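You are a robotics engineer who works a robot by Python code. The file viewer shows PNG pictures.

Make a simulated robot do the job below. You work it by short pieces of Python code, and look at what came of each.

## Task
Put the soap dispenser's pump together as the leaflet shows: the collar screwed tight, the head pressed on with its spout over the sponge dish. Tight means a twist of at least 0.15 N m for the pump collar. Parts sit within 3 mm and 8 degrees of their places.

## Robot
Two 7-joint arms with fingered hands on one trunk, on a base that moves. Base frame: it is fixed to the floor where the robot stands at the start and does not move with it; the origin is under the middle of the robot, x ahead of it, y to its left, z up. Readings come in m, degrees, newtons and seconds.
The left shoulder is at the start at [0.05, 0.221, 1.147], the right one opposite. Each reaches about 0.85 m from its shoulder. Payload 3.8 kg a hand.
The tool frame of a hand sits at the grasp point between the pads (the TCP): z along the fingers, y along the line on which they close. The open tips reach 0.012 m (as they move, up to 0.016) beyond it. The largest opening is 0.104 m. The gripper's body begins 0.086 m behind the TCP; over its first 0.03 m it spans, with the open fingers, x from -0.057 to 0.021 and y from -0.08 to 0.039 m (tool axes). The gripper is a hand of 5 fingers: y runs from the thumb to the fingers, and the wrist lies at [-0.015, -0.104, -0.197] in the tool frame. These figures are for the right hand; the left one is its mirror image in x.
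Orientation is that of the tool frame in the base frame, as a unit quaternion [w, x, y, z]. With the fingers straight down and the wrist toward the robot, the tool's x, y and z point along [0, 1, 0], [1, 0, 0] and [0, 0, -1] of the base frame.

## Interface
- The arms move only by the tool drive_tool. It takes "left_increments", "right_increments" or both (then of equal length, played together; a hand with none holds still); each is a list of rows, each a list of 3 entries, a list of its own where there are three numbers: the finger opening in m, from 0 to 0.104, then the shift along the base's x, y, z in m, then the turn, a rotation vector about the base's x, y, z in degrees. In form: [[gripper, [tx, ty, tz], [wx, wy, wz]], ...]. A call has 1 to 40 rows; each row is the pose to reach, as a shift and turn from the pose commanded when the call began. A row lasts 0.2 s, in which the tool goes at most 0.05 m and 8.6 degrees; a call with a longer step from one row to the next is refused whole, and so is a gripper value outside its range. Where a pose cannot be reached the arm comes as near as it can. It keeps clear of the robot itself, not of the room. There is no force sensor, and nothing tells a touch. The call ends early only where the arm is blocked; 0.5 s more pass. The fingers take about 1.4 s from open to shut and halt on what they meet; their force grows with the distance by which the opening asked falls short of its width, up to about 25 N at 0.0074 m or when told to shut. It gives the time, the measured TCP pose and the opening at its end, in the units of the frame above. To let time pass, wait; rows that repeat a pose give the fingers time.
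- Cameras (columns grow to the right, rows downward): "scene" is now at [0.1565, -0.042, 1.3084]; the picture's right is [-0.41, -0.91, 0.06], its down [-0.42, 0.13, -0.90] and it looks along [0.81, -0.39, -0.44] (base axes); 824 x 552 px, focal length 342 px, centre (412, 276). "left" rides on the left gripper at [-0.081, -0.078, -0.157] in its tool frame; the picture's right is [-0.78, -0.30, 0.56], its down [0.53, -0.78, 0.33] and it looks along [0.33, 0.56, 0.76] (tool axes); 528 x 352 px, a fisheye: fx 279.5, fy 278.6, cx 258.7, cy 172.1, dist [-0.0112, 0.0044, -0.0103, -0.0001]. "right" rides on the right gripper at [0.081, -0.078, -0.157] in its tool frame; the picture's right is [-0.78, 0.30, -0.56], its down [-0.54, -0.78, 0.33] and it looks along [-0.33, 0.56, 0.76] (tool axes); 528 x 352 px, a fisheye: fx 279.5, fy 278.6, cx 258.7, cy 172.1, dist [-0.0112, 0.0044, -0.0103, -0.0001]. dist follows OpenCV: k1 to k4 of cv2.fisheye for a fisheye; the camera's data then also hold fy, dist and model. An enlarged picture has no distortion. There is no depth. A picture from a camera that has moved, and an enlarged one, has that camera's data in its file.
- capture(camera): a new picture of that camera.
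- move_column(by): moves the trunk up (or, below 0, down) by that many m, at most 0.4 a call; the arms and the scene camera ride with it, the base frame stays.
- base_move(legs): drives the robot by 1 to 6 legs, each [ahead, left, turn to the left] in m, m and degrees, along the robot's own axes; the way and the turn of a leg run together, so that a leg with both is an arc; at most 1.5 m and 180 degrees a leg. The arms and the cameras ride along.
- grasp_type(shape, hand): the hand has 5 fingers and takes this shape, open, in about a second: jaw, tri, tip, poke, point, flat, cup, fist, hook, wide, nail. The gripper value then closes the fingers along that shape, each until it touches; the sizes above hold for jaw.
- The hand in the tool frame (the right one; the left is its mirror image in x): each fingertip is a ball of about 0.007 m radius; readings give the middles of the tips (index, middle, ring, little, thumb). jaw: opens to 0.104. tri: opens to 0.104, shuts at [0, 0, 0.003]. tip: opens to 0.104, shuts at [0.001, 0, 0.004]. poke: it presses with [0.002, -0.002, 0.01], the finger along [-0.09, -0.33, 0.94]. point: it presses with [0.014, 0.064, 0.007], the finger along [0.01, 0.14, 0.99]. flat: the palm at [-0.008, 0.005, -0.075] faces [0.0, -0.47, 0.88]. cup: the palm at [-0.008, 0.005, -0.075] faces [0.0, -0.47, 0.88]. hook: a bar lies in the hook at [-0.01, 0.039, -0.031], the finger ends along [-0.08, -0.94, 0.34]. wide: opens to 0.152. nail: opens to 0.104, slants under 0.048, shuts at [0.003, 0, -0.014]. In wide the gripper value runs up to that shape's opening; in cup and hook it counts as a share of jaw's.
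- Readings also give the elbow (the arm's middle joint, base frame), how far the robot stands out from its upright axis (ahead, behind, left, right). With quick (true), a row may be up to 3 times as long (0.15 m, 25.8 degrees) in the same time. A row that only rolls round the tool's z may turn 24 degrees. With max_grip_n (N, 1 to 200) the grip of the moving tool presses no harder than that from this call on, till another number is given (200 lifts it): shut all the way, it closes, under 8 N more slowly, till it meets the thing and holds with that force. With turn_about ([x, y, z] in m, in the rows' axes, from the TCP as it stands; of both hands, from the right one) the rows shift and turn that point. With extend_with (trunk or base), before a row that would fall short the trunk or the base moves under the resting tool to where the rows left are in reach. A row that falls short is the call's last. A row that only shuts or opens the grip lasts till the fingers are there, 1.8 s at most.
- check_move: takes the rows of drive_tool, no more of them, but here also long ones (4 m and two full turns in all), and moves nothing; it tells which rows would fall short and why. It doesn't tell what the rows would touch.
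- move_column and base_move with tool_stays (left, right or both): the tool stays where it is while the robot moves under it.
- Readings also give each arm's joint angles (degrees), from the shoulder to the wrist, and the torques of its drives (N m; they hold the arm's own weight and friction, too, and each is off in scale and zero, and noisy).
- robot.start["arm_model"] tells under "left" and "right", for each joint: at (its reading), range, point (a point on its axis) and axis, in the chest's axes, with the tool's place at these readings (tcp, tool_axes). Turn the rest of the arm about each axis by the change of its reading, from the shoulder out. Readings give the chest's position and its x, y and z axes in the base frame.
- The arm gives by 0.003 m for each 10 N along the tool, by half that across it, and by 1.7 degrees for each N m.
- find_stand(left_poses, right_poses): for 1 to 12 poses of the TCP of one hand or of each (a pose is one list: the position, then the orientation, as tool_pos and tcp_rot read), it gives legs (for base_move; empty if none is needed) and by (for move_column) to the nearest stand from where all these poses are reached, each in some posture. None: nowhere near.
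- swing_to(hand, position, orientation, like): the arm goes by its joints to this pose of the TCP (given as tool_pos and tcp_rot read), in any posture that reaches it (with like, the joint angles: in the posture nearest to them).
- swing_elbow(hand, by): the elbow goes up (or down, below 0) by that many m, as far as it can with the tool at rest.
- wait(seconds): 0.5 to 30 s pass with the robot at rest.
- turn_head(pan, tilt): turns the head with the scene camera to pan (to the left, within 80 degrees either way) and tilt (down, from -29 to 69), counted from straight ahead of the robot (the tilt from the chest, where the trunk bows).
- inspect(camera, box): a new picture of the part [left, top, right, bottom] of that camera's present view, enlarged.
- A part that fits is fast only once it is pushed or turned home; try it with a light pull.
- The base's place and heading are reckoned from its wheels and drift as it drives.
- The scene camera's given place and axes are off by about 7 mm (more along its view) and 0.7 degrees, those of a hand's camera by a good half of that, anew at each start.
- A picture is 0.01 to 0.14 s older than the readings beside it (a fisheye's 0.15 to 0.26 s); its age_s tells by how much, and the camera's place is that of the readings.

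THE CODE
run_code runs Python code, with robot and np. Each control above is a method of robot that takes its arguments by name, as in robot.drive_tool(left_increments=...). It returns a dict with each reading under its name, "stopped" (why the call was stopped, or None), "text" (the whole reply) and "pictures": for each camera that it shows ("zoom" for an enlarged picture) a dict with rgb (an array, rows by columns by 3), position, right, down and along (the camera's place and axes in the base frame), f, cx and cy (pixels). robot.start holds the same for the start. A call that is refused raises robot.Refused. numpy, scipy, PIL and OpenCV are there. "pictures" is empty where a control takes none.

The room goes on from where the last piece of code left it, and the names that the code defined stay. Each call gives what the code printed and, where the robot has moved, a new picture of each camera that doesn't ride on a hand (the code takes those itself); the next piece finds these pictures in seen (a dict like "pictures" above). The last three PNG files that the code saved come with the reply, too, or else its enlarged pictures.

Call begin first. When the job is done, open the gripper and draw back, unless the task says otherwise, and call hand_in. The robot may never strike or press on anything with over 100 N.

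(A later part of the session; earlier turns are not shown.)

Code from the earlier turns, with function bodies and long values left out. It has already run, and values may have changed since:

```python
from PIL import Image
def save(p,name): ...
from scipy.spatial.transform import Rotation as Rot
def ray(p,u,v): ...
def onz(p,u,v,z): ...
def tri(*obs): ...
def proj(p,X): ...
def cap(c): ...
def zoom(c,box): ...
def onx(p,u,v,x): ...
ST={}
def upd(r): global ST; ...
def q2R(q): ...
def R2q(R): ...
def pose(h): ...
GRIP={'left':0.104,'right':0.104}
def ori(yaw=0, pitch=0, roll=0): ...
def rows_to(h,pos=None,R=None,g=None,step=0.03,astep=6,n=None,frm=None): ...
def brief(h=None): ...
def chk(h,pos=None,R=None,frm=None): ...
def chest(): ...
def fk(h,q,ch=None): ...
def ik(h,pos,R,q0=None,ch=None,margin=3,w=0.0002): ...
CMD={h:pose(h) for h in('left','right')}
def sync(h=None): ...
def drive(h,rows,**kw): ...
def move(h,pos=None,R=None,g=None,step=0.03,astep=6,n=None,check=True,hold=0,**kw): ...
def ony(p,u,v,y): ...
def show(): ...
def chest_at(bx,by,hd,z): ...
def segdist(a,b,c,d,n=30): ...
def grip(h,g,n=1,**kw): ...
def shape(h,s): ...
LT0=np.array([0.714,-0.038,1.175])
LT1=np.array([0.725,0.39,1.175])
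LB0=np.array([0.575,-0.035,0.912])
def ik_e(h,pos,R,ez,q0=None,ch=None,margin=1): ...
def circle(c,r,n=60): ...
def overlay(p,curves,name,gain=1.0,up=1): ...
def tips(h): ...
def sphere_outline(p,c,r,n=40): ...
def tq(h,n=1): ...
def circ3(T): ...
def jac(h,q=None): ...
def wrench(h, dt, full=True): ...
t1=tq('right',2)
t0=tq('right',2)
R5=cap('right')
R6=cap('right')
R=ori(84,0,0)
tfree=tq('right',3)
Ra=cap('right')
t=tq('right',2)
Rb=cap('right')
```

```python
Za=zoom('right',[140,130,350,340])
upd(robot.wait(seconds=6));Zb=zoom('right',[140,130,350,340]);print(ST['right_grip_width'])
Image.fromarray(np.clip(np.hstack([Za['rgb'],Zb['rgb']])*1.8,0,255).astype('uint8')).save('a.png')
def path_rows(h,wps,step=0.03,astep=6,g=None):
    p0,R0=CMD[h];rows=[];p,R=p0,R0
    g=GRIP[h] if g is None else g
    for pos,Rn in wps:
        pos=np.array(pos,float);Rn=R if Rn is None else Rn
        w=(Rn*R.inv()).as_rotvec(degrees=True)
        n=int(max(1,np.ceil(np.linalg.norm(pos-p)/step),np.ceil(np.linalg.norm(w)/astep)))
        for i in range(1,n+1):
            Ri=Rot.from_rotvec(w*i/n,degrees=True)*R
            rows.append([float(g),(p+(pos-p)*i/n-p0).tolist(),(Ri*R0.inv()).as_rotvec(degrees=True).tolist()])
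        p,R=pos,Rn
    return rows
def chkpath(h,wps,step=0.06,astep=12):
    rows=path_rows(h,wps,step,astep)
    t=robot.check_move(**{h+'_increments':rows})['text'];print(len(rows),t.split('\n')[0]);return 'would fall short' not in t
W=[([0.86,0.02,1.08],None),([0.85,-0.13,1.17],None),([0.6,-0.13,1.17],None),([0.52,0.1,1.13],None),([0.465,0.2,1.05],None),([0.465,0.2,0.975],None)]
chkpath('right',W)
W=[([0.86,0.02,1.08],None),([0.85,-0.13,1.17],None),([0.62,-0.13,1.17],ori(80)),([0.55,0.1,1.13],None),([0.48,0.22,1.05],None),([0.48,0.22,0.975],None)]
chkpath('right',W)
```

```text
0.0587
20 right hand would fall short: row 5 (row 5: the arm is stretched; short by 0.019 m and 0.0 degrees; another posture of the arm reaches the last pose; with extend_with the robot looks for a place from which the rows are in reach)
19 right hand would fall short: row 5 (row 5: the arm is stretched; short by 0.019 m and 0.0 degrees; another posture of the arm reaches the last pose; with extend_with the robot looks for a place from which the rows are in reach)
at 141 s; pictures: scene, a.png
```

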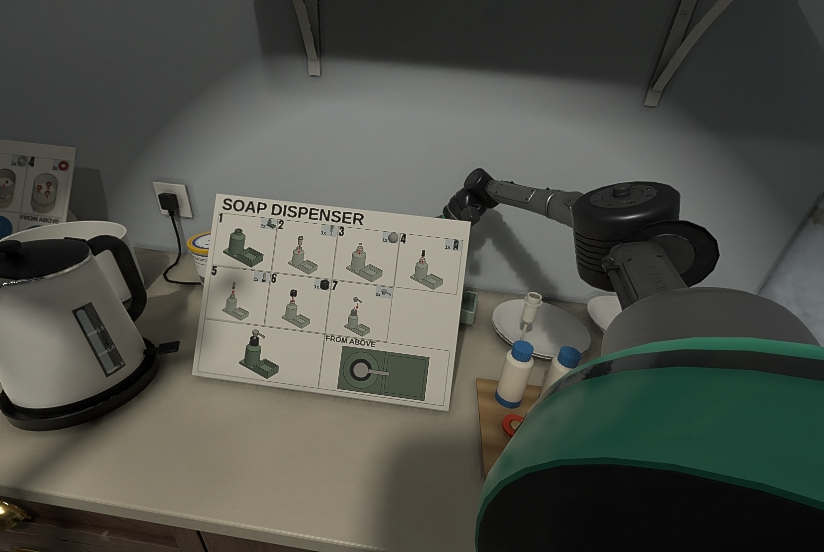

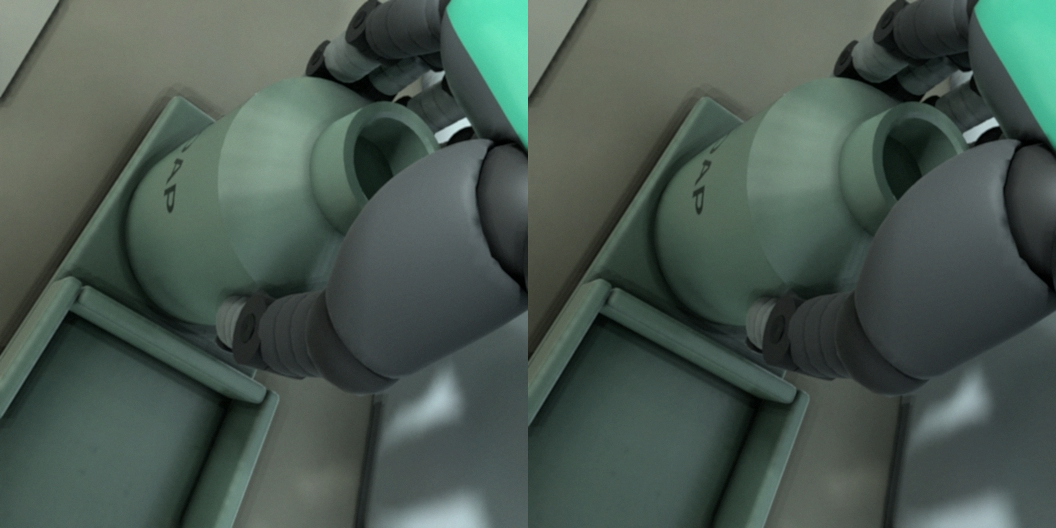

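```python
for W in ([([0.852,0.03,1.08],None),([0.835,0.0,1.16],None),([0.80,-0.125,1.16],ori(82)),([0.62,-0.125,1.16],None),([0.55,0.1,1.12],None),([0.47,0.2,1.05],None),([0.47,0.2,0.975],None)],
 [([0.852,0.03,1.08],None),([0.835,0.0,1.16],None),([0.80,-0.125,1.16],ori(82)),([0.62,-0.125,1.16],None)],
 [([0.852,0.03,1.08],None),([0.835,0.0,1.16],None),([0.80,-0.125,1.16],ori(82)),([0.62,-0.125,1.16],None),([0.58,0.05,1.12],None),([0.52,0.2,1.03],None),([0.48,0.22,1.0],None),([0.48,0.22,0.975],None)]):
    chkpath('right',W,0.04)
```

```text
27 every row is in reach
15 every row is in reach
28 every row is in reach
at 141 s; pictures: scene
```

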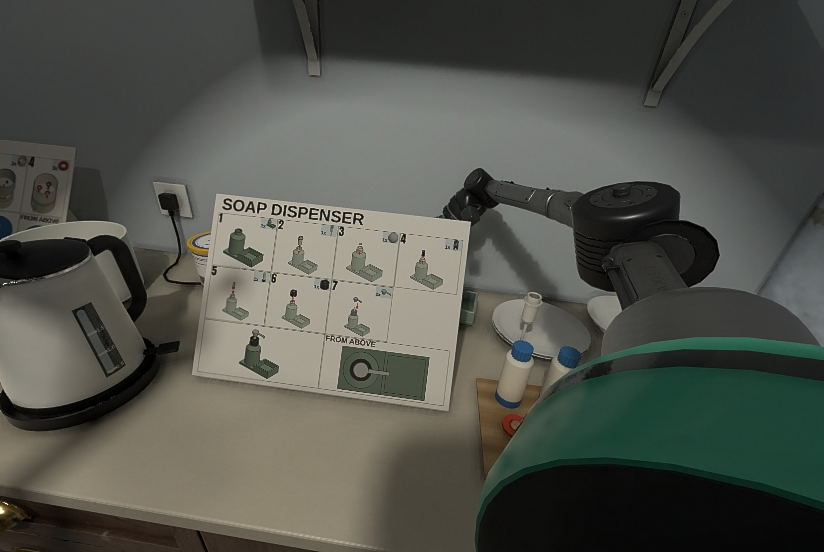

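```python
def go(h,wps,step=0.03,astep=6,check=True,**kw):
    rows=path_rows(h,wps,step,astep,kw.pop('g',None))
    assert len(rows)<=40,len(rows)
    if check:
        t=robot.check_move(**{h+'_increments':rows})['text']
        if 'would fall short' in t: print(t);raise Exception('short')
    return drive(h,rows,**kw)
go('right',[([0.852,0.03,1.08],None),([0.835,0.0,1.16],None)],step=0.012);brief('right')
Zb=zoom('right',[140,130,350,340]);overlay(Zb,[],'a.png',1.8)
go('right',[([0.80,-0.125,1.16],ori(82))],step=0.014);brief('right')
save(cap('right'),'b.png')
```

```text
right [ 0.8369 -0.0004  1.1587] z [-0.008 -0.002 -1.   ] y [ 0.102  0.995 -0.002] w 0.0579 J [-32.9, 110.7, 43.2, 42.1, 131.3, -85.9, -59.8] elb [0.5347, -0.1935, 1.2724]
right [ 0.8019 -0.1258  1.1581] z [-0.013 -0.007 -1.   ] y [ 0.142  0.99  -0.009] w 0.0579 J [-2.5, 88.0, 47.6, 56.5, 98.8, -103.5, -55.3] elb [0.5146, -0.2667, 1.2016]
at 147 s; pictures: scene, a.png, b.png
```

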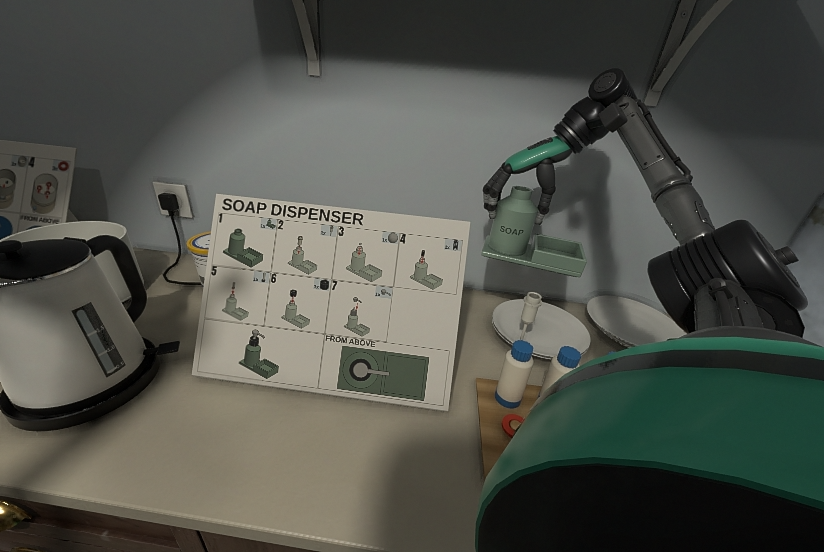

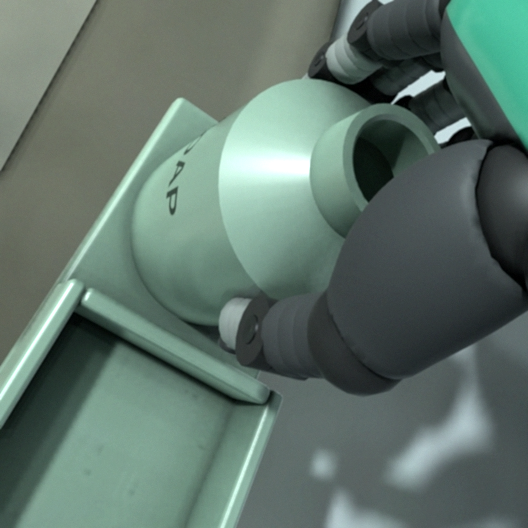

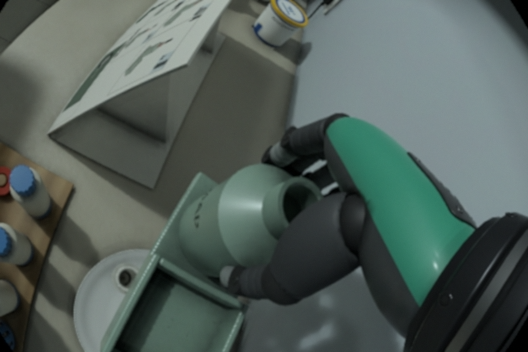

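```python
upd(robot.move_column(by=0.06,tool_stays='both'));print(ST['stopped']);sync();brief('right')
go('right',[([0.70,-0.125,1.16],ori(82))],step=0.014);brief('right')
go('right',[([0.62,-0.115,1.16],ori(82))],step=0.014);brief('right')
chkpath('right',[([0.56,0.1,1.12],None),([0.47,0.2,1.05],None),([0.47,0.2,0.975],None)],0.03)
```

```text
None
right [ 0.8013 -0.1245  1.1578] z [-0.013 -0.007 -1.   ] y [ 0.142  0.99  -0.009] w 0.0578 J [-3.1, 81.2, 42.5, 60.5, 95.8, -98.6, -56.6] elb [0.5058, -0.2789, 1.2255]
right [ 0.7005 -0.1256  1.1608] z [ 0.006 -0.    -1.   ] y [0.134 0.991 0.   ] w 0.0579 J [-21.9, 63.3, 72.3, 93.8, 92.5, -106.9, -41.1] elb [0.4572, -0.3153, 1.1487]
right [ 0.6199 -0.1148  1.1607] z [ 0.006 -0.    -1.   ] y [0.134 0.991 0.   ] w 0.0579 J [-34.6, 54.1, 83.1, 113.7, 99.5, -104.9, -31.3] elb [0.412, -0.3444, 1.1335]
17 every row is in reach
at 152 s; pictures: scene
```

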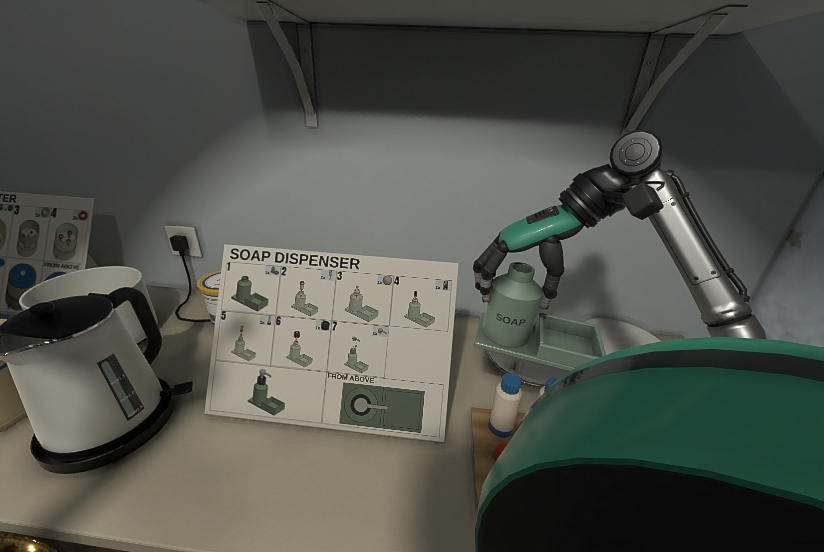

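```python
go('right',[([0.565,-0.06,1.155],ori(83)),([0.53,0.08,1.14],ori(85))],step=0.016);brief('right')
print(ST['right_elbow'])
if ST['right_elbow'][2]>1.1:
    go('right',[([0.48,0.16,1.06],ori(88))],step=0.014);brief('right')
upd(robot.turn_head(pan=-35,tilt=40))
```

```text
right [0.53   0.0791 1.1406] z [ 0.006  0.004 -1.   ] y [0.082 0.997 0.004] w 0.0589 J [-35.8, 72.2, 62.2, 132.1, 95.1, -78.5, -1.7] elb [0.4727, -0.3161, 1.1953]
[0.4727, -0.3161, 1.1953]
right [0.4783 0.159  1.0617] z [ 0.004  0.008 -1.   ] y [0.034 0.999 0.008] w 0.0584 J [-42.1, 88.7, 46.0, 134.9, 82.2, -54.8, 12.8] elb [0.5085, -0.2798, 1.2516]
at 159 s; pictures: scene
```

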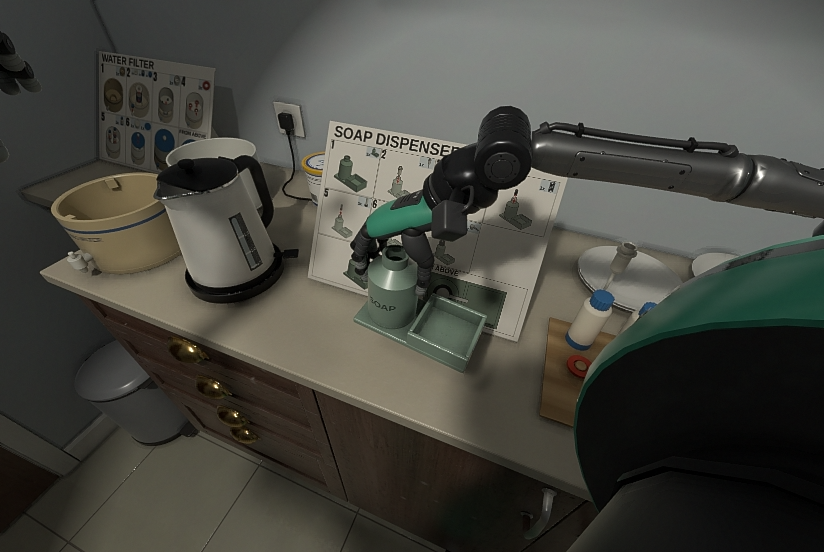

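```python
for y in(0.12,0.14,0.16): chkpath('right',[([0.47,y,1.0],ori(90)),([0.47,y,0.97],None)],0.02)
go('right',[([0.47,0.14,0.995],ori(90))],step=0.01);brief('right')
ta=tq('right',2)
for z in(0.985,0.980,0.976,0.973):
    move('right',[0.47,0.14,z],step=0.003);t=tq('right',1);F=wrench('right',t-ta,False);print(z,pose('right')[0],F)
    if F[2]<-5.5: break
save(zoom('scene',[330,230,530,420]),'a.png')
```

```text
6 every row is in reach
6 every row is in reach
6 every row is in reach
right [0.4699 0.1393 0.9962] z [ 0.01   0.002 -1.   ] y [0.002 1.    0.002] w 0.0586 J [-47.1, 83.3, 38.5, 137.2, 71.9, -48.7, 10.2] elb [0.4968, -0.294, 1.2253]
0.985 [0.4688 0.1399 0.9853] [-0.2264 -0.6549 -0.2573]
0.98 [0.4699 0.1402 0.9825] [-0.2755 -1.1382 -4.7667]
0.976 [0.4691 0.1411 0.9792] [ 0.0368 -1.7028 -6.8251]
at 167 s; pictures: scene, a.png
```

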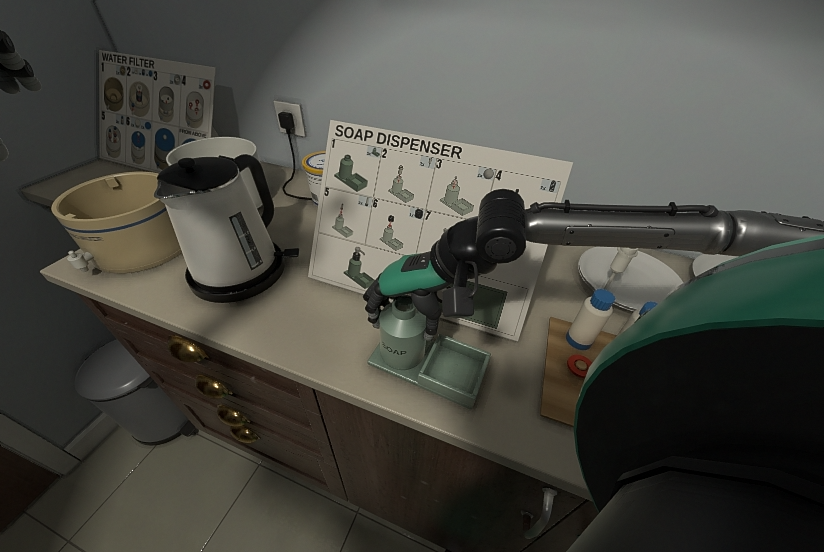

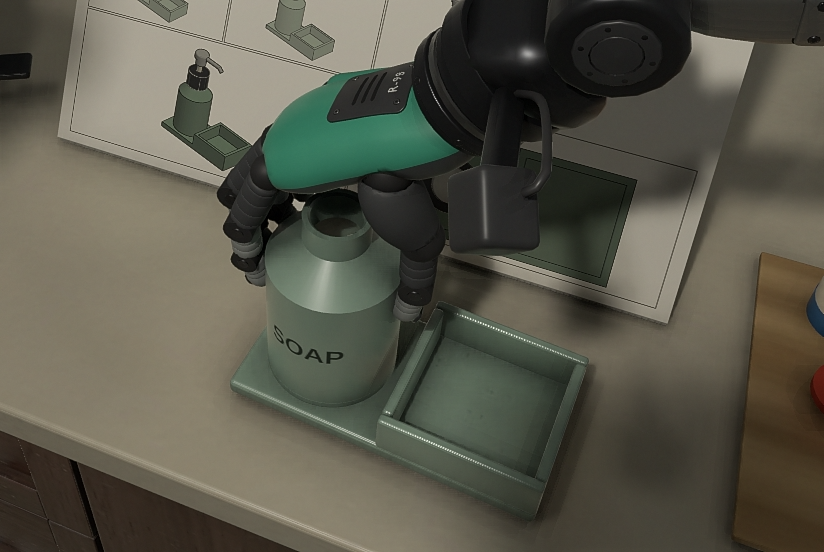

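```python
grip('right',0.104);upd(robot.wait(seconds=0.5))
go('right',[([0.47,0.14,1.08],None),([0.50,0.08,1.16],ori(70))],step=0.02);brief()
show()
upd(robot.base_move(legs=[[0,0,-54.7]]));print(ST['stopped']);show();sync();brief()
upd(robot.turn_head(pan=0,tilt=35))
```

```text
left [0.3401 0.4571 1.2747] z [ 0.128  0.126 -0.984] y [0.699 0.693 0.179] w 0.1037 J [108.7, 33.6, -76.7, 96.3, -111.9, 81.9, -126.9] elb [-0.0758, 0.4087, 1.3331]
right [0.499  0.0803 1.1612] z [ 0.004  0.001 -1.   ] y [0.337 0.941 0.003] w 0.1032 J [-26.6, 72.4, 59.2, 140.9, 87.3, -85.7, 22.2] elb [0.4773, -0.3097, 1.1905]
{'trunk travel left (down, up)': [-0.325, 0.132], 'robot x, y, heading': [0.0615, -0.0155, 54.7], 'stands out': [0.622, 0.392, 0.43, 0.579], 'chest position': [0.0529, -0.0293, 1.2543], 'chest axes': [[0.5786, 0.8143, -0.0467], [-0.8152, 0.5792, 0.0001], [0.0271, 0.038, 0.9989]]}
None
{'trunk travel left (down, up)': [-0.325, 0.131], 'robot x, y, heading': [0.0573, -0.0152, -0.6], 'stands out': [0.622, 0.358, 0.429, 0.579], 'chest position': [0.0448, -0.0171, 1.2533], 'chest axes': [[0.9988, -0.013, -0.0467], [0.0131, 0.9999, 0.0003], [0.0467, -0.0009, 0.9989]]}
left [0.6113 0.0238 1.2756] z [ 0.175 -0.033 -0.984] y [ 0.967 -0.182  0.178] w 0.1037 J [108.8, 33.5, -76.8, 96.3, -112.0, 81.9, -126.9] elb [0.3373, 0.3371, 1.3285]
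right [ 0.3907 -0.3228  1.1612] z [ 0.005 -0.004 -1.   ] y [0.965 0.261 0.004] w 0.1032 J [-26.6, 72.3, 59.2, 140.9, 87.4, -85.8, 22.1] elb [0.0581, -0.5239, 1.1886]
at 176 s; pictures: scene
```

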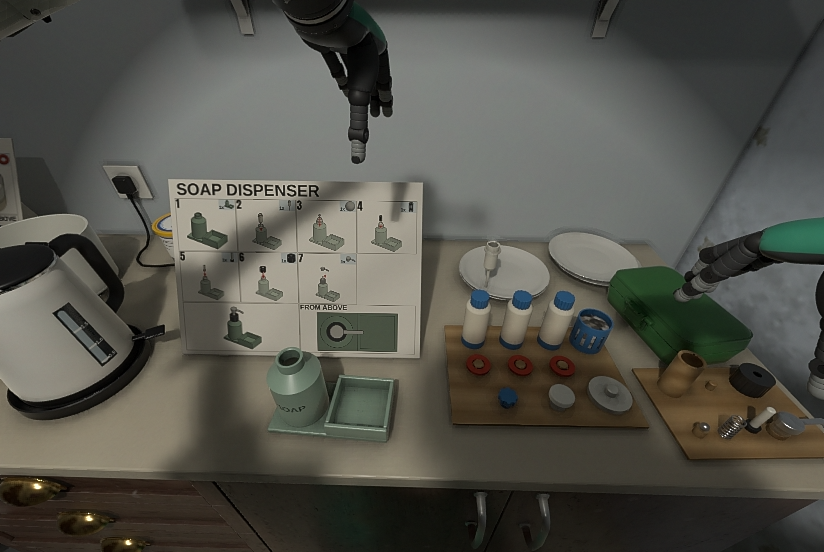

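```python
S=cap('scene')
def yaw_range(h,pos,ch,q0,y0,pitch=0):
    q,e1,e2=ik(h,np.array(pos),ori(y0,pitch),q0,ch,margin=4)
    if e1>0.001: return None
    out=[]
    for s in(-1,1):
        qq=q;y=y0
        while abs(y-y0)<170:
            qn,e1,e2=ik(h,np.array(pos),ori(y+s*15,pitch),qq,ch,margin=4)
            if e1>0.001: break
            qq=qn;y+=s*15
        out.append(y)
    return out,fk(h,q,ch)[2][3].round(2)
q0=[-20,70,55,100,90,-80,0]
for bx,by,z in[(0.057,-0.015,1.25),(0.057,-0.015,1.16),(0.057,0.06,1.2),(0.02,0.06,1.16),(0.057,0.06,1.1)]:
    ch=chest_at(bx,by,0,z);print(bx,by,z)
    for nm,pos,y0 in[('disp',[0.475,0.14,1.05],45),('disp hi',[0.475,0.14,1.17],45),('ball',[0.43,-0.43,0.94],0),('collar',[0.5,-0.55,0.945],0),('pump',[0.75,-0.18,1.02],15)]:
        print('  ',nm,yaw_range('right',pos,ch,q0,y0))
```

```text
0.057 -0.015 1.25
   disp None
   disp hi ([-45, 150], array([ 0.37, -0.24,  1.22]))
   ball ([-135, 180], array([-0.  , -0.47,  1.1 ]))
   collar ([-180, 90], array([ 0.07, -0.51,  1.14]))
   pump None
0.057 -0.015 1.16
   disp ([-45, 165], array([ 0.39, -0.23,  1.09]))
   disp hi ([-45, 150], array([ 0.4 , -0.2 ,  1.16]))
   ball ([-150, 180], array([ 0.02, -0.48,  1.02]))
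   collar ([-180, 135], array([ 0.08, -0.52,  1.07]))
   pump None
0.057 0.06 1.2
   disp None
   disp hi ([-75, 165], array([ 0.38, -0.22,  1.19]))
   ball ([-150, 165], array([ 0.01, -0.4 ,  1.05]))
   collar ([-165, 60], array([ 0.09, -0.45,  1.13]))
   pump None
0.02 0.06 1.16
   disp ([-75, 165], array([ 0.34, -0.21,  1.06]))
   disp hi ([-60, 150], array([ 0.36, -0.21,  1.18]))
   ball ([-165, 165], array([ 0.01, -0.43,  1.04]))
   collar ([-150, 45], array([ 0.09, -0.45,  1.14]))
   pump ([-60, 30], array([ 0.34, -0.25,  1.11]))
0.057 0.06 1.1
   disp ([-90, 180], array([ 0.41, -0.23,  1.08]))
   disp hi None
   ball ([-75, 165], array([ 0.04, -0.41,  0.97]))
   collar ([-180, 75], array([ 0.11, -0.45,  1.03]))
   pump ([-15, 45], array([ 0.34, -0.33,  1.2 ]))
at 176 s; pictures: none, as the robot has not moved
```

```python
CAL={c:np.zeros(6) for c in('left','right','scene')}
def corr(p,x=None):
    x=CAL[p['cam']] if x is None else x
    F=p['F'];D=F*Rot.from_rotvec(x[:3])*F.inv();q=dict(p)
    for k in('right','down','along'): q[k]=D.apply(p['raw'][k])
    q['position']=p['raw']['position']+F.apply(x[3:]);return q
def tag(p,c):
    p=dict(p);p['cam']=c;p['raw']={k:np.array(p[k],float) for k in('position','right','down','along')}
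    p['F']=Rot.from_matrix(np.stack([p['right'],p['down'],p['along']],1)) if c=='scene' else pose(c)[1]
    p['tools']={h:pose(h) for h in('left','right')}
    return corr(p)
def cap(c): return tag(robot.capture(camera=c)['pictures'][c],c)
def zoom(c,box): return tag(robot.inspect(camera=c,box=[int(round(b)) for b in box])['pictures']['zoom'],c)
SZ={'scene':(824,552),'left':(528,352),'right':(528,352)}
def zoom_at(c,X,half,raw=None):
    raw=cap(c) if raw is None else raw
    u,v=proj(raw,X)[0];W,H=SZ[c];hw=half*1.4928 if c=='scene' else half
    u=np.clip(u,hw,W-hw);v=np.clip(v,half,H-half)
    return zoom(c,[u-hw,v-half,u+hw,v+half])
move('left',[0.47,0.30,1.27],ori(-30,10))
upd(robot.move_column(by=-0.08,tool_stays='both'));print(ST['stopped']);sync();brief();show()
S=cap('scene');save(S,'a.png')
print(S.keys())
```

```text
left hand would fall short: row 11 (row 11: joint 7 at its end (1 is at the shoulder); short by 0.019 m and 1.0 degrees; another posture of the arm reaches the last pose; with extend_with the robot looks for a place from which the rows are in reach)
left fingertips at the last pose, as now bent (base frame): [[0.516, 0.267, 1.277], [0.526, 0.281, 1.276], [0.535, 0.296, 1.28], [0.537, 0.312, 1.298], [0.42, 0.33, 1.257]]
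Traceback (most recent call last):
  File "code47", line 21, in <module>
    move('left',[0.47,0.30,1.27],ori(-30,10))
    ~~~~^^^^^^^^^^^^^^^^^^^^^^^^^^^^^^^^^^^^^
  File "code10", line 21, in move
    print(c['text']);raise Exception('short')
                     ^^^^^^^^^^^^^^^^^^^^^^^^
Exception: short
at 176 s; pictures: scene
```

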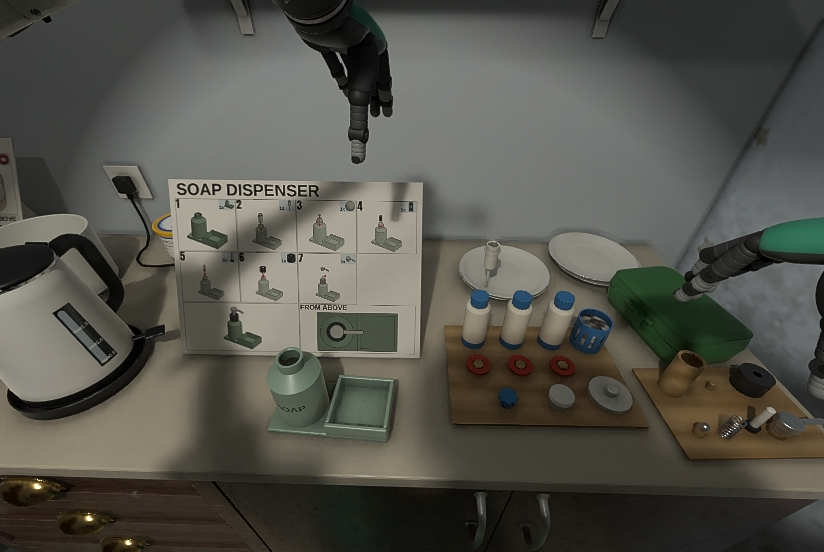

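```python
def ikm(h,pos,R,q0,ch=None,margin=3):
    q=q0
    for i in range(3):
        q,e1,e2=ik(h,np.array(pos,float),R,q,ch,margin)
        if e1<2e-4 and e2<0.1: break
    return q,e1,e2
def sim_swing(h,qa,qb,n=9):
    for s in np.linspace(0,1,n):
        P,R,pts=fk(h,np.array(qa)*(1-s)+np.array(qb)*s);print(round(s,2),P.round(2),'elb',pts[3].round(2),'wr',pts[5].round(2))
qa,e1,e2=ikm('left',[0.50,0.12,1.28],ori(-10,10),ST['left_joint angles']);print(qa.round(),e1)
for seed in([100,40,-60,110,70,-80,40],[20,60,40,110,80,-80,0]):
    qb,e1,e2=ikm('left',[0.45,0.25,1.28],ori(-30,15),seed);print(qb.round(),e1)
    sim_swing('left',qa,qb)
```

```text
[ 110.   58.  -70.  123. -102.   88. -125.] 1.2922232821237254e-07
[  45.   54.   12.  126.   83. -103.   12.] 2.1180978483985764e-06
0.0 [0.5  0.12 1.28] elb [0.26 0.43 1.32] wr [0.37 0.16 1.46]
0.12 [ 0.43 -0.    1.33] elb [0.26 0.43 1.3 ] wr [0.36 0.17 1.46]
0.25 [ 0.36 -0.04  1.46] elb [0.27 0.43 1.28] wr [0.36 0.18 1.47]
0.38 [0.36 0.01 1.59] elb [0.27 0.44 1.25] wr [0.36 0.2  1.47]
0.5 [0.42 0.12 1.65] elb [0.27 0.44 1.23] wr [0.35 0.22 1.47]
0.62 [0.51 0.21 1.62] elb [0.26 0.44 1.21] wr [0.35 0.25 1.47]
0.75 [0.56 0.26 1.5 ] elb [0.25 0.44 1.19] wr [0.34 0.28 1.46]
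0.88 [0.54 0.26 1.38] elb [0.24 0.44 1.17] wr [0.34 0.31 1.45]
1.0 [0.45 0.25 1.28] elb [0.22 0.44 1.15] wr [0.33 0.34 1.44]
[ 24.  81.  22. 126. 100. -78.  11.] 1.9876522328031443e-06
0.0 [0.5  0.12 1.28] elb [0.26 0.43 1.32] wr [0.37 0.16 1.46]
0.12 [0.43 0.02 1.32] elb [0.25 0.45 1.29] wr [0.37 0.19 1.45]
0.25 [ 0.39 -0.    1.42] elb [0.24 0.45 1.26] wr [0.37 0.22 1.45]
0.38 [0.39 0.05 1.54] elb [0.22 0.46 1.24] wr [0.37 0.25 1.44]
0.5 [0.45 0.15 1.6 ] elb [0.2  0.47 1.23] wr [0.36 0.28 1.44]
0.62 [0.53 0.24 1.57] elb [0.18 0.48 1.22] wr [0.36 0.3  1.44]
0.75 [0.56 0.28 1.47] elb [0.16 0.49 1.22] wr [0.35 0.32 1.44]
0.88 [0.54 0.28 1.36] elb [0.14 0.49 1.22] wr [0.34 0.33 1.44]
1.0 [0.45 0.25 1.28] elb [0.13 0.49 1.23] wr [0.33 0.34 1.44]
at 176 s; pictures: none, as the robot has not moved
```

```python
move('left',[0.50,0.12,1.28],ori(-10,10));brief('left')
qb=[24,81,22,126,100,-78,11]
def swing(h,pos,R,like=None):
    kw={} if like is None else {'like':[float(x) for x in like]}
    r=upd(robot.swing_to(hand=h,position=[float(x) for x in pos],orientation=R2q(R),**kw));print(r['stopped']);sync(h);brief(h)
try:
    swing('left',[0.45,0.25,1.28],ori(-30,15),qb)
except robot.Refused as e: print('refused',e)
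```

```text
left [0.4994 0.1199 1.2814] z [ 0.172 -0.028 -0.985] y [ 0.97  -0.172  0.174] w 0.1037 J [109.6, 58.2, -69.0, 123.2, -102.2, 88.2, -124.8] elb [0.2571, 0.4388, 1.3144]
None
left [0.4501 0.2501 1.2804] z [ 0.225 -0.131 -0.966] y [ 0.839 -0.478  0.26 ] w 0.1037 J [45.1, 112.5, -13.2, 126.6, 122.3, -51.6, 0.9] elb [0.0411, 0.4741, 1.3514]
at 183 s; pictures: scene
```

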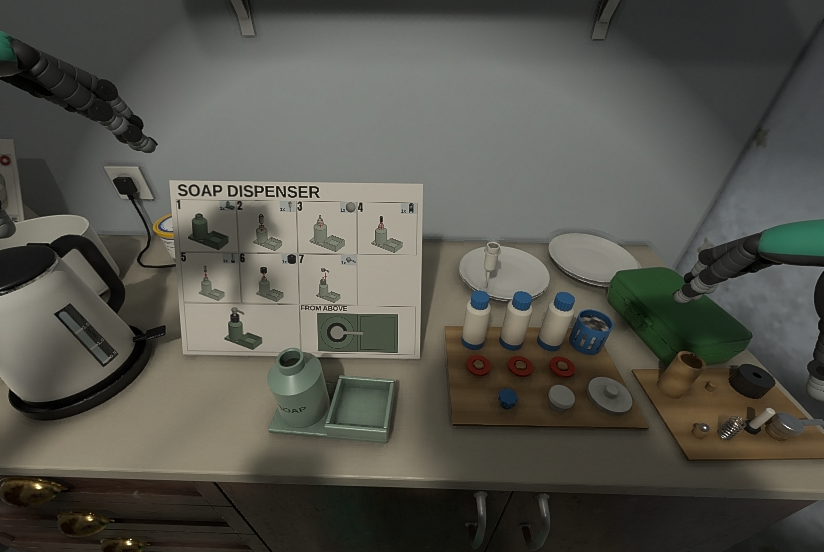

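```python
LC=np.array([[0.72,-0.038,1.172],[0.728,0.385,1.172],[0.588,0.387,0.912],[0.578,-0.035,0.912]])
SHOTS=[]
def leaf_shot(c):
    raw=cap(c);W,H=SZ[c]
    g=np.array([LC[0]*(1-a)*(1-b)+LC[1]*a*(1-b)+LC[2]*a*b+LC[3]*(1-a)*b for a in np.linspace(0,1,5) for b in np.linspace(0,1,5)])
    uv=proj(raw,g);lo=np.maximum(uv.min(0),0);hi=np.minimum(uv.max(0),[W,H])
    if c=='scene':
        SHOTS.append([zoom(c,[lo[0],lo[1],hi[0],hi[1]])])
    else:
        # tile the visible part with square boxes
        zs=[];nx=int(np.ceil((hi[0]-lo[0])/170));ny=int(np.ceil((hi[1]-lo[1])/170))
        for i in range(nx):
            for j in range(ny):
                cu=np.clip(lo[0]+(i+.5)*(hi[0]-lo[0])/nx,85,W-85);cv=np.clip(lo[1]+(j+.5)*(hi[1]-lo[1])/ny,85,H-85)
                zs.append(zoom(c,[cu-85,cv-85,cu+85,cv+85]))
        SHOTS.append(zs)
    return raw
move('left',[0.42,0.36,1.28],ori(-20,15))
for pan,tilt in[(20,30),(-5,15),(45,40)]:
    upd(robot.turn_head(pan=pan,tilt=tilt));leaf_shot('scene')
upd(robot.move_column(by=-0.08,tool_stays='both'));print(ST['stopped']);sync();brief();show()
for pan,tilt in[(45,10),(-10,40),(22,25)]:
    upd(robot.turn_head(pan=pan,tilt=tilt));leaf_shot('scene')
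save(SHOTS[-1][0],'a.png');save(SHOTS[0][0],'b.png');save(cap('left'),'c.png')
```

```text
None
left [0.418  0.3598 1.2811] z [ 0.239 -0.082 -0.968] y [ 0.908 -0.333  0.253] w 0.1037 J [62.8, 123.8, -19.5, 112.5, 134.7, -66.2, -9.7] elb [-0.0012, 0.4538, 1.2766]
right [ 0.3905 -0.322   1.1627] z [ 0.006 -0.005 -1.   ] y [0.965 0.261 0.005] w 0.1032 J [-16.6, 81.4, 69.5, 134.7, 101.0, -94.3, 25.3] elb [0.1049, -0.5303, 1.1506]
{'trunk travel left (down, up)': [-0.245, 0.211], 'robot x, y, heading': [0.0573, -0.0152, -0.6], 'stands out': [0.426, 0.358, 0.539, 0.582], 'chest position': [0.0666, -0.0169, 1.1743], 'chest axes': [[0.993, -0.0118, -0.1177], [0.0119, 0.9999, 0.0], [0.1176, -0.0014, 0.9931]]}
at 195 s; pictures: scene, a.png, b.png, c.png
```

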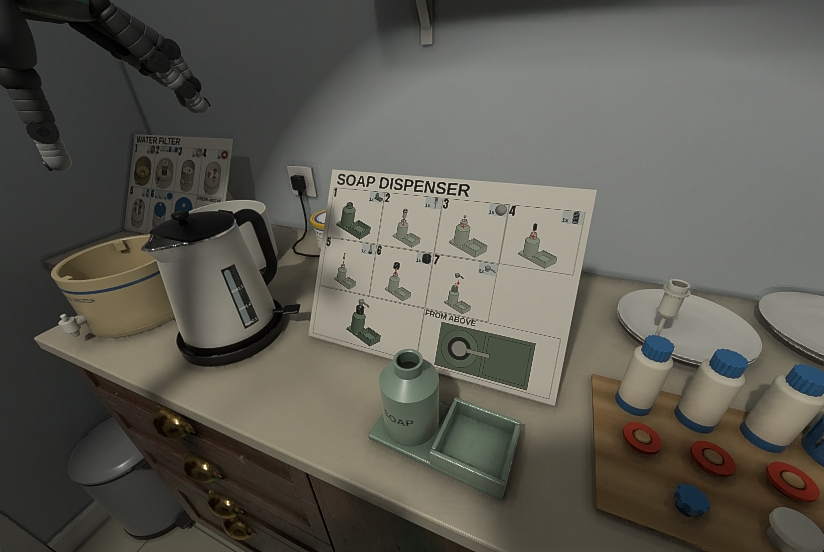

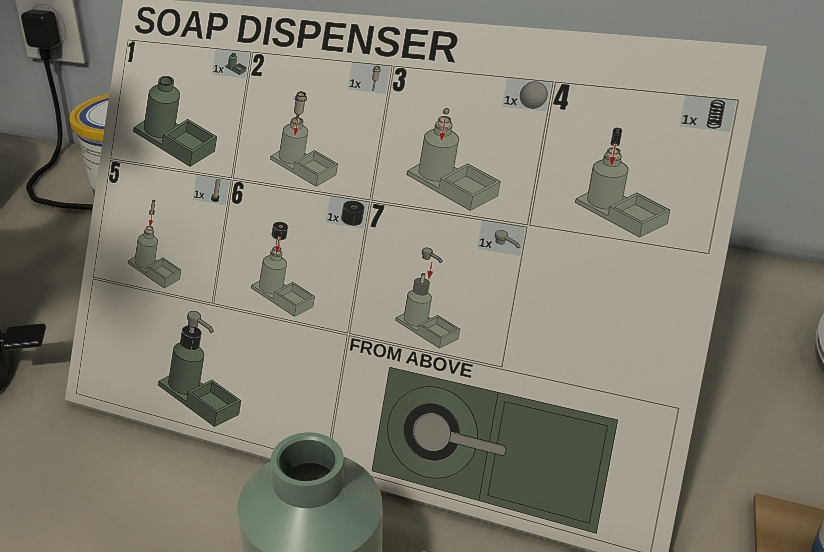

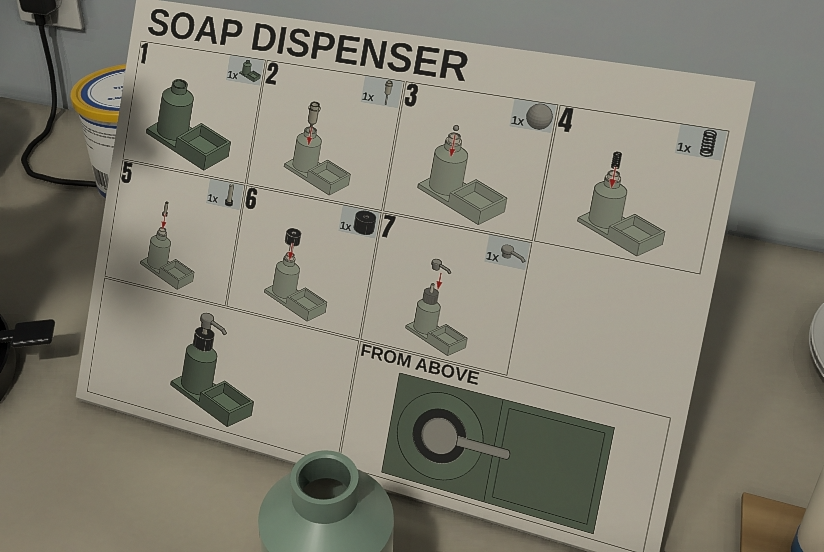

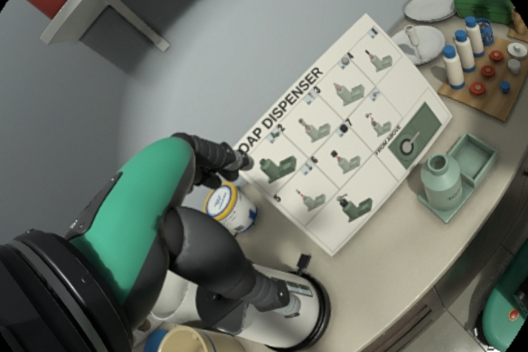

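```python
from scipy.spatial import cKDTree
S=cap('scene');L=cap('left')
print('kettle knob',tri((S,181,215),(L,190,290)),'base',onz(S,178,350,0.915),onz(S,283,325,0.915),onz(S,225,368,0.915),'switch',tri((S,297,309),(L,304,257)))
print('neck',tri((S,408,358),(L,436,162)),'pump',tri((S,679,285),(L,411,31)))
def boxpts(lo,hi,d=0.012):
    ax=[np.linspace(a,b,max(2,int((b-a)/d)+1)) for a,b in zip(lo,hi)]
    G=np.stack(np.meshgrid(*ax),-1).reshape(-1,3);m=np.any((np.abs(G-lo)<1e-9)|(np.abs(G-hi)<1e-9),1);return G[m]
def cylpts(c,r,z0,z1,d=0.008):
    P=[circle([c[0],c[1],z],r,max(8,int(6.3*r/d))) for z in np.arange(z0,z1+1e-6,d)]
    P+=[circle([c[0],c[1],z1],rr,max(4,int(6.3*rr/d))) for rr in np.arange(0,r,d)];return np.vstack(P)
OBS={}
OBS['counter']=boxpts([0.37,-0.63,0.88],[0.97,1.0,0.91],0.015)
OBS['leaflet']=np.array([LC[0]*(1-a)*(1-b)+LC[1]*a*(1-b)+LC[2]*a*b+LC[3]*(1-a)*b for a in np.linspace(0,1,45) for b in np.linspace(0,1,35)])
OBS['kettle']=np.vstack([cylpts([0.53,0.56],0.10,0.91,1.16),boxpts([0.58,0.42,0.91],[0.68,0.58,1.15])])
OBS['disp']=np.vstack([cylpts([0.475,0.14],0.036,0.91,1.01),cylpts([0.475,0.14],0.017,1.0,1.04),boxpts([0.43,0.0,0.91],[0.52,0.10,0.95])])
OBS['bigtray']=np.vstack([boxpts([0.57,-0.30,0.91],[0.63,-0.10,1.03]),boxpts([0.44,-0.38,0.91],[0.65,-0.07,0.955]),cylpts([0.60,-0.33],0.035,0.91,0.985)])
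OBS['pump']=cylpts([0.75,-0.18],0.017,0.92,1.04)
OBS['lunch']=boxpts([0.56,-0.62,0.91],[0.78,-0.43,0.99])
OBS['smalltray']=np.vstack([boxpts([0.39,-0.6,0.91],[0.55,-0.39,0.965]),cylpts([0.51,-0.425],0.02,0.91,1.0)])
OBS['shelf']=boxpts([0.70,-0.52,1.53],[0.96,0.42,1.56],0.02)
OBS['rwall']=np.vstack([boxpts([-0.4,-0.76,0.8],[0.96,-0.74,1.6],0.03),boxpts([-0.5,-0.75,1.18],[-0.08,-0.52,1.5],0.03),boxpts([-0.5,-0.75,1.56],[0.4,-0.52,1.6],0.03)])
TREES={k:cKDTree(v) for k,v in OBS.items()}
HS=np.array([[0.006,0.059,0.003,.01],[-0.028,0.06,0,.01],[-0.043,0.057,-0.019,.01],[0,-0.06,0.002,.01],[0.005,0.06,-0.03,.015],[-0.04,0.055,-0.04,.015],[0,-0.055,-0.04,.02],
 [-0.017,0.02,-0.08,0.04],[-0.017,-0.03,-0.105,0.045],[-0.015,-0.07,-0.15,0.05],[-0.015,-0.104,-0.197,0.05],[0.085,-0.085,-0.167,0.03]])
def spheres(h,pos,R,q=None,fingers=True):
    H=HS.copy() if fingers else HS[7:].copy()
    if h=='left':H[:,0]*=-1
    C=np.array(pos)+R.apply(H[:,:3]);r=H[:,3]
    if q is not None:
        pts=fk(h,q)[2];C=np.vstack([C,np.linspace(pts[3],pts[5],9),np.linspace(pts[1],pts[3],5),pts[3]]);r=np.r_[r,[0.035]*9,[0.055]*5,0.075]
    return C,r
def clear(h,pos,R,q=None,skip=(),fingers=True):
    C,r=spheres(h,pos,R,q,fingers);o={k:float(np.min(t.query(C)[0]-r)) for k,t in TREES.items() if k not in skip}
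    k=min(o,key=o.get);return round(o[k],3),k
def simpath(h,wps,skip=(),fingers=True,verbose=False):
    p,R=CMD[h];q=np.array(ST[h+'_joint angles'],float);worst=(9,'');
    for pos,Rn in wps:
        pos=np.array(pos,float);Rn=R if Rn is None else Rn;w=(Rn*R.inv()).as_rotvec()
        n=int(max(1,np.ceil(np.linalg.norm(pos-p)/0.04),np.ceil(np.linalg.norm(w)/0.2)))
        for i in range(1,n+1):
            pi=p+(pos-p)*i/n;Ri=Rot.from_rotvec(w*i/n)*R
            q,e1,e2=ik(h,pi,Ri,q,margin=1);c=clear(h,pi,Ri,q,skip,fingers)
            if c<worst: worst=c
        if verbose: print(pos,q.round(),round(e1,3),c)
        p,R=pos,Rn
    return worst
LP=[([0.45,0.28,1.20],ori(-10,20)),([0.52,0.25,1.15],ori(10,10)),([0.52,0.22,1.14],ori(-45,15)),([0.52,0.12,1.14],ori(20,35)),([0.55,0.12,1.2],ori(45,10)),([0.50,0.2,1.22],ori(-20,-5,20)),([0.52,0.2,1.16],ori(-30,40,-20)),([0.53,0.25,1.16],ori(-70,20,-20)),([0.47,0.27,1.15],ori(-30,20,15)),([0.42,0.36,1.26],ori(-20,15))]
print(simpath('left',LP,verbose=True));chkpath('left',LP,0.12,25)
```

```text
kettle knob (array([0.5637, 0.5615, 1.1391]), [0.0068, 0.0068]) base [0.4699 0.5822 0.915 ] [0.5862 0.4474 0.915 ] [0.4645 0.4662 0.915 ] switch (array([0.6071, 0.4235, 0.9433]), [0.0001, 0.0001])
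neck (array([0.4849, 0.1454, 1.0193]), [0.0006, 0.0006]) pump (array([ 0.7717, -0.1943,  1.0064]), [0.0078, 0.0078])
[0.45 0.28 1.2 ] [ 58. 134. -22. 138. 118. -37.  19.] 0.0 (0.147, 'kettle')
[0.52 0.25 1.15] [ 18. 145.   5. 130. 100. -39.  64.] 0.0 (0.112, 'leaflet')
[0.52 0.22 1.14] [ 12. 104.  12. 119. 125. -47. -18.] 0.0 (0.109, 'leaflet')
[0.52 0.12 1.14] [-20. 146.  51. 140.  59. -87. 121.] 0.0 (0.057, 'disp')
[0.55 0.12 1.2 ] [ -47.  146.   85.  105.   78. -114.  105.] 0.002 (0.119, 'leaflet')
[0.5  0.2  1.22] [-46. 121.  93. 115.  90. -97.  28.] 0.0 (0.154, 'leaflet')
[0.52 0.2  1.16] [-52.  80.  73. 127. 130. -30. -20.] 0.0 (0.093, 'disp')
[0.53 0.25 1.16] [-52. 112.  69.  80. 158. -84. -53.] 0.0 (0.074, 'kettle')
[0.47 0.27 1.15] [-41.  75.  81. 141.  85. -64.  10.] 0.0 (0.144, 'disp')
[0.42 0.36 1.26] [-31.  81.  93. 116. 106. -90.   6.] 0.0 (0.144, 'kettle')
(0.057, 'disp')
23 left hand would fall short: row 8 (row 8: joint 4 at its end (1 is at the shoulder); short by 0.033 m and 23.0 degrees; another posture of the arm reaches the last pose; with extend_with the robot looks for a place from which the rows are in reach)
at 195 s; pictures: scene
```

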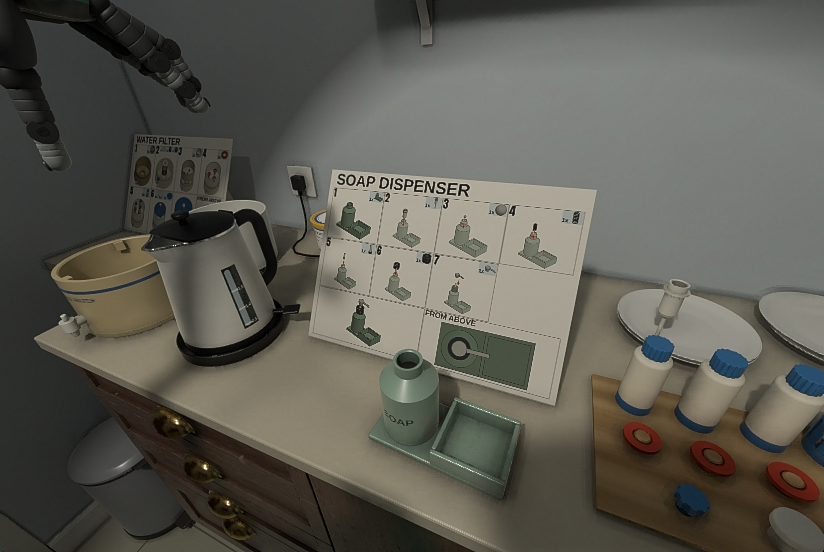

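```python
OBS['kettle']=np.vstack([cylpts([0.55,0.54],0.10,0.91,1.16),boxpts([0.58,0.41,0.91],[0.68,0.58,1.15])]);TREES['kettle']=cKDTree(OBS['kettle'])
def safe(h,pos,R,minc=0.04,skip=(),step=0.03,astep=6,**kw):
    c=simpath(h,[(pos,R)],skip)
    if c[0]<minc: print('too close',c);return False
    try: go(h,[(pos,R)],step,astep,**kw)
    except Exception as e: print('no',e);return False
    return True
LP=[([0.46,0.28,1.20],ori(-15,15)),([0.54,0.25,1.15],ori(10,5)),([0.55,0.2,1.2],ori(25,0)),([0.52,0.22,1.13],ori(-45,15)),([0.50,0.2,1.22],ori(-20,-5,20)),([0.54,0.18,1.16],ori(-30,40,-15)),([0.53,0.22,1.16],ori(-70,20,-15)),([0.49,0.27,1.13],ori(-30,20,15))]
leaf_shot('left');ims=[]
for pos,R in LP:
    if safe('left',pos,R): raw=leaf_shot('left');ims.append(raw['rgb']);print(pos,ST['left_joint angles'],len(SHOTS[-1]))
safe('left',[0.42,0.36,1.26],ori(-20,15))
while len(ims)%2: ims.append(ims[0]*0)
Image.fromarray(np.vstack([np.hstack(ims[i:i+2]) for i in range(0,len(ims),2)]).astype('uint8')).save('a.png')
```

```text
[0.46, 0.28, 1.2] [51.1, 127.9, -17.3, 130.6, 122.9, -43.7, 10.7] 4
[0.54, 0.25, 1.15] [9.7, 139.4, 11.4, 121.8, 103.7, -46.6, 58.3] 6
[0.55, 0.2, 1.2] [-3.0, 145.9, 31.2, 108.5, 110.3, -67.4, 71.4] 6
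[0.52, 0.22, 1.13] [-5.0, 95.8, 30.7, 119.3, 116.0, -52.2, -14.3] 4
[0.5, 0.2, 1.22] [0.5, 134.0, 39.1, 115.1, 111.1, -70.1, 22.7] 4
[0.54, 0.18, 1.16] [0.2, 78.3, 23.3, 127.5, 103.6, -32.2, -0.7] 6
[0.53, 0.22, 1.16] [-33.0, 114.9, 45.8, 87.5, 165.0, -73.9, -58.5] 4
[0.49, 0.27, 1.13] [-19.7, 73.6, 55.0, 139.1, 77.6, -64.7, 8.3] 4
at 213 s; pictures: scene, a.png
```

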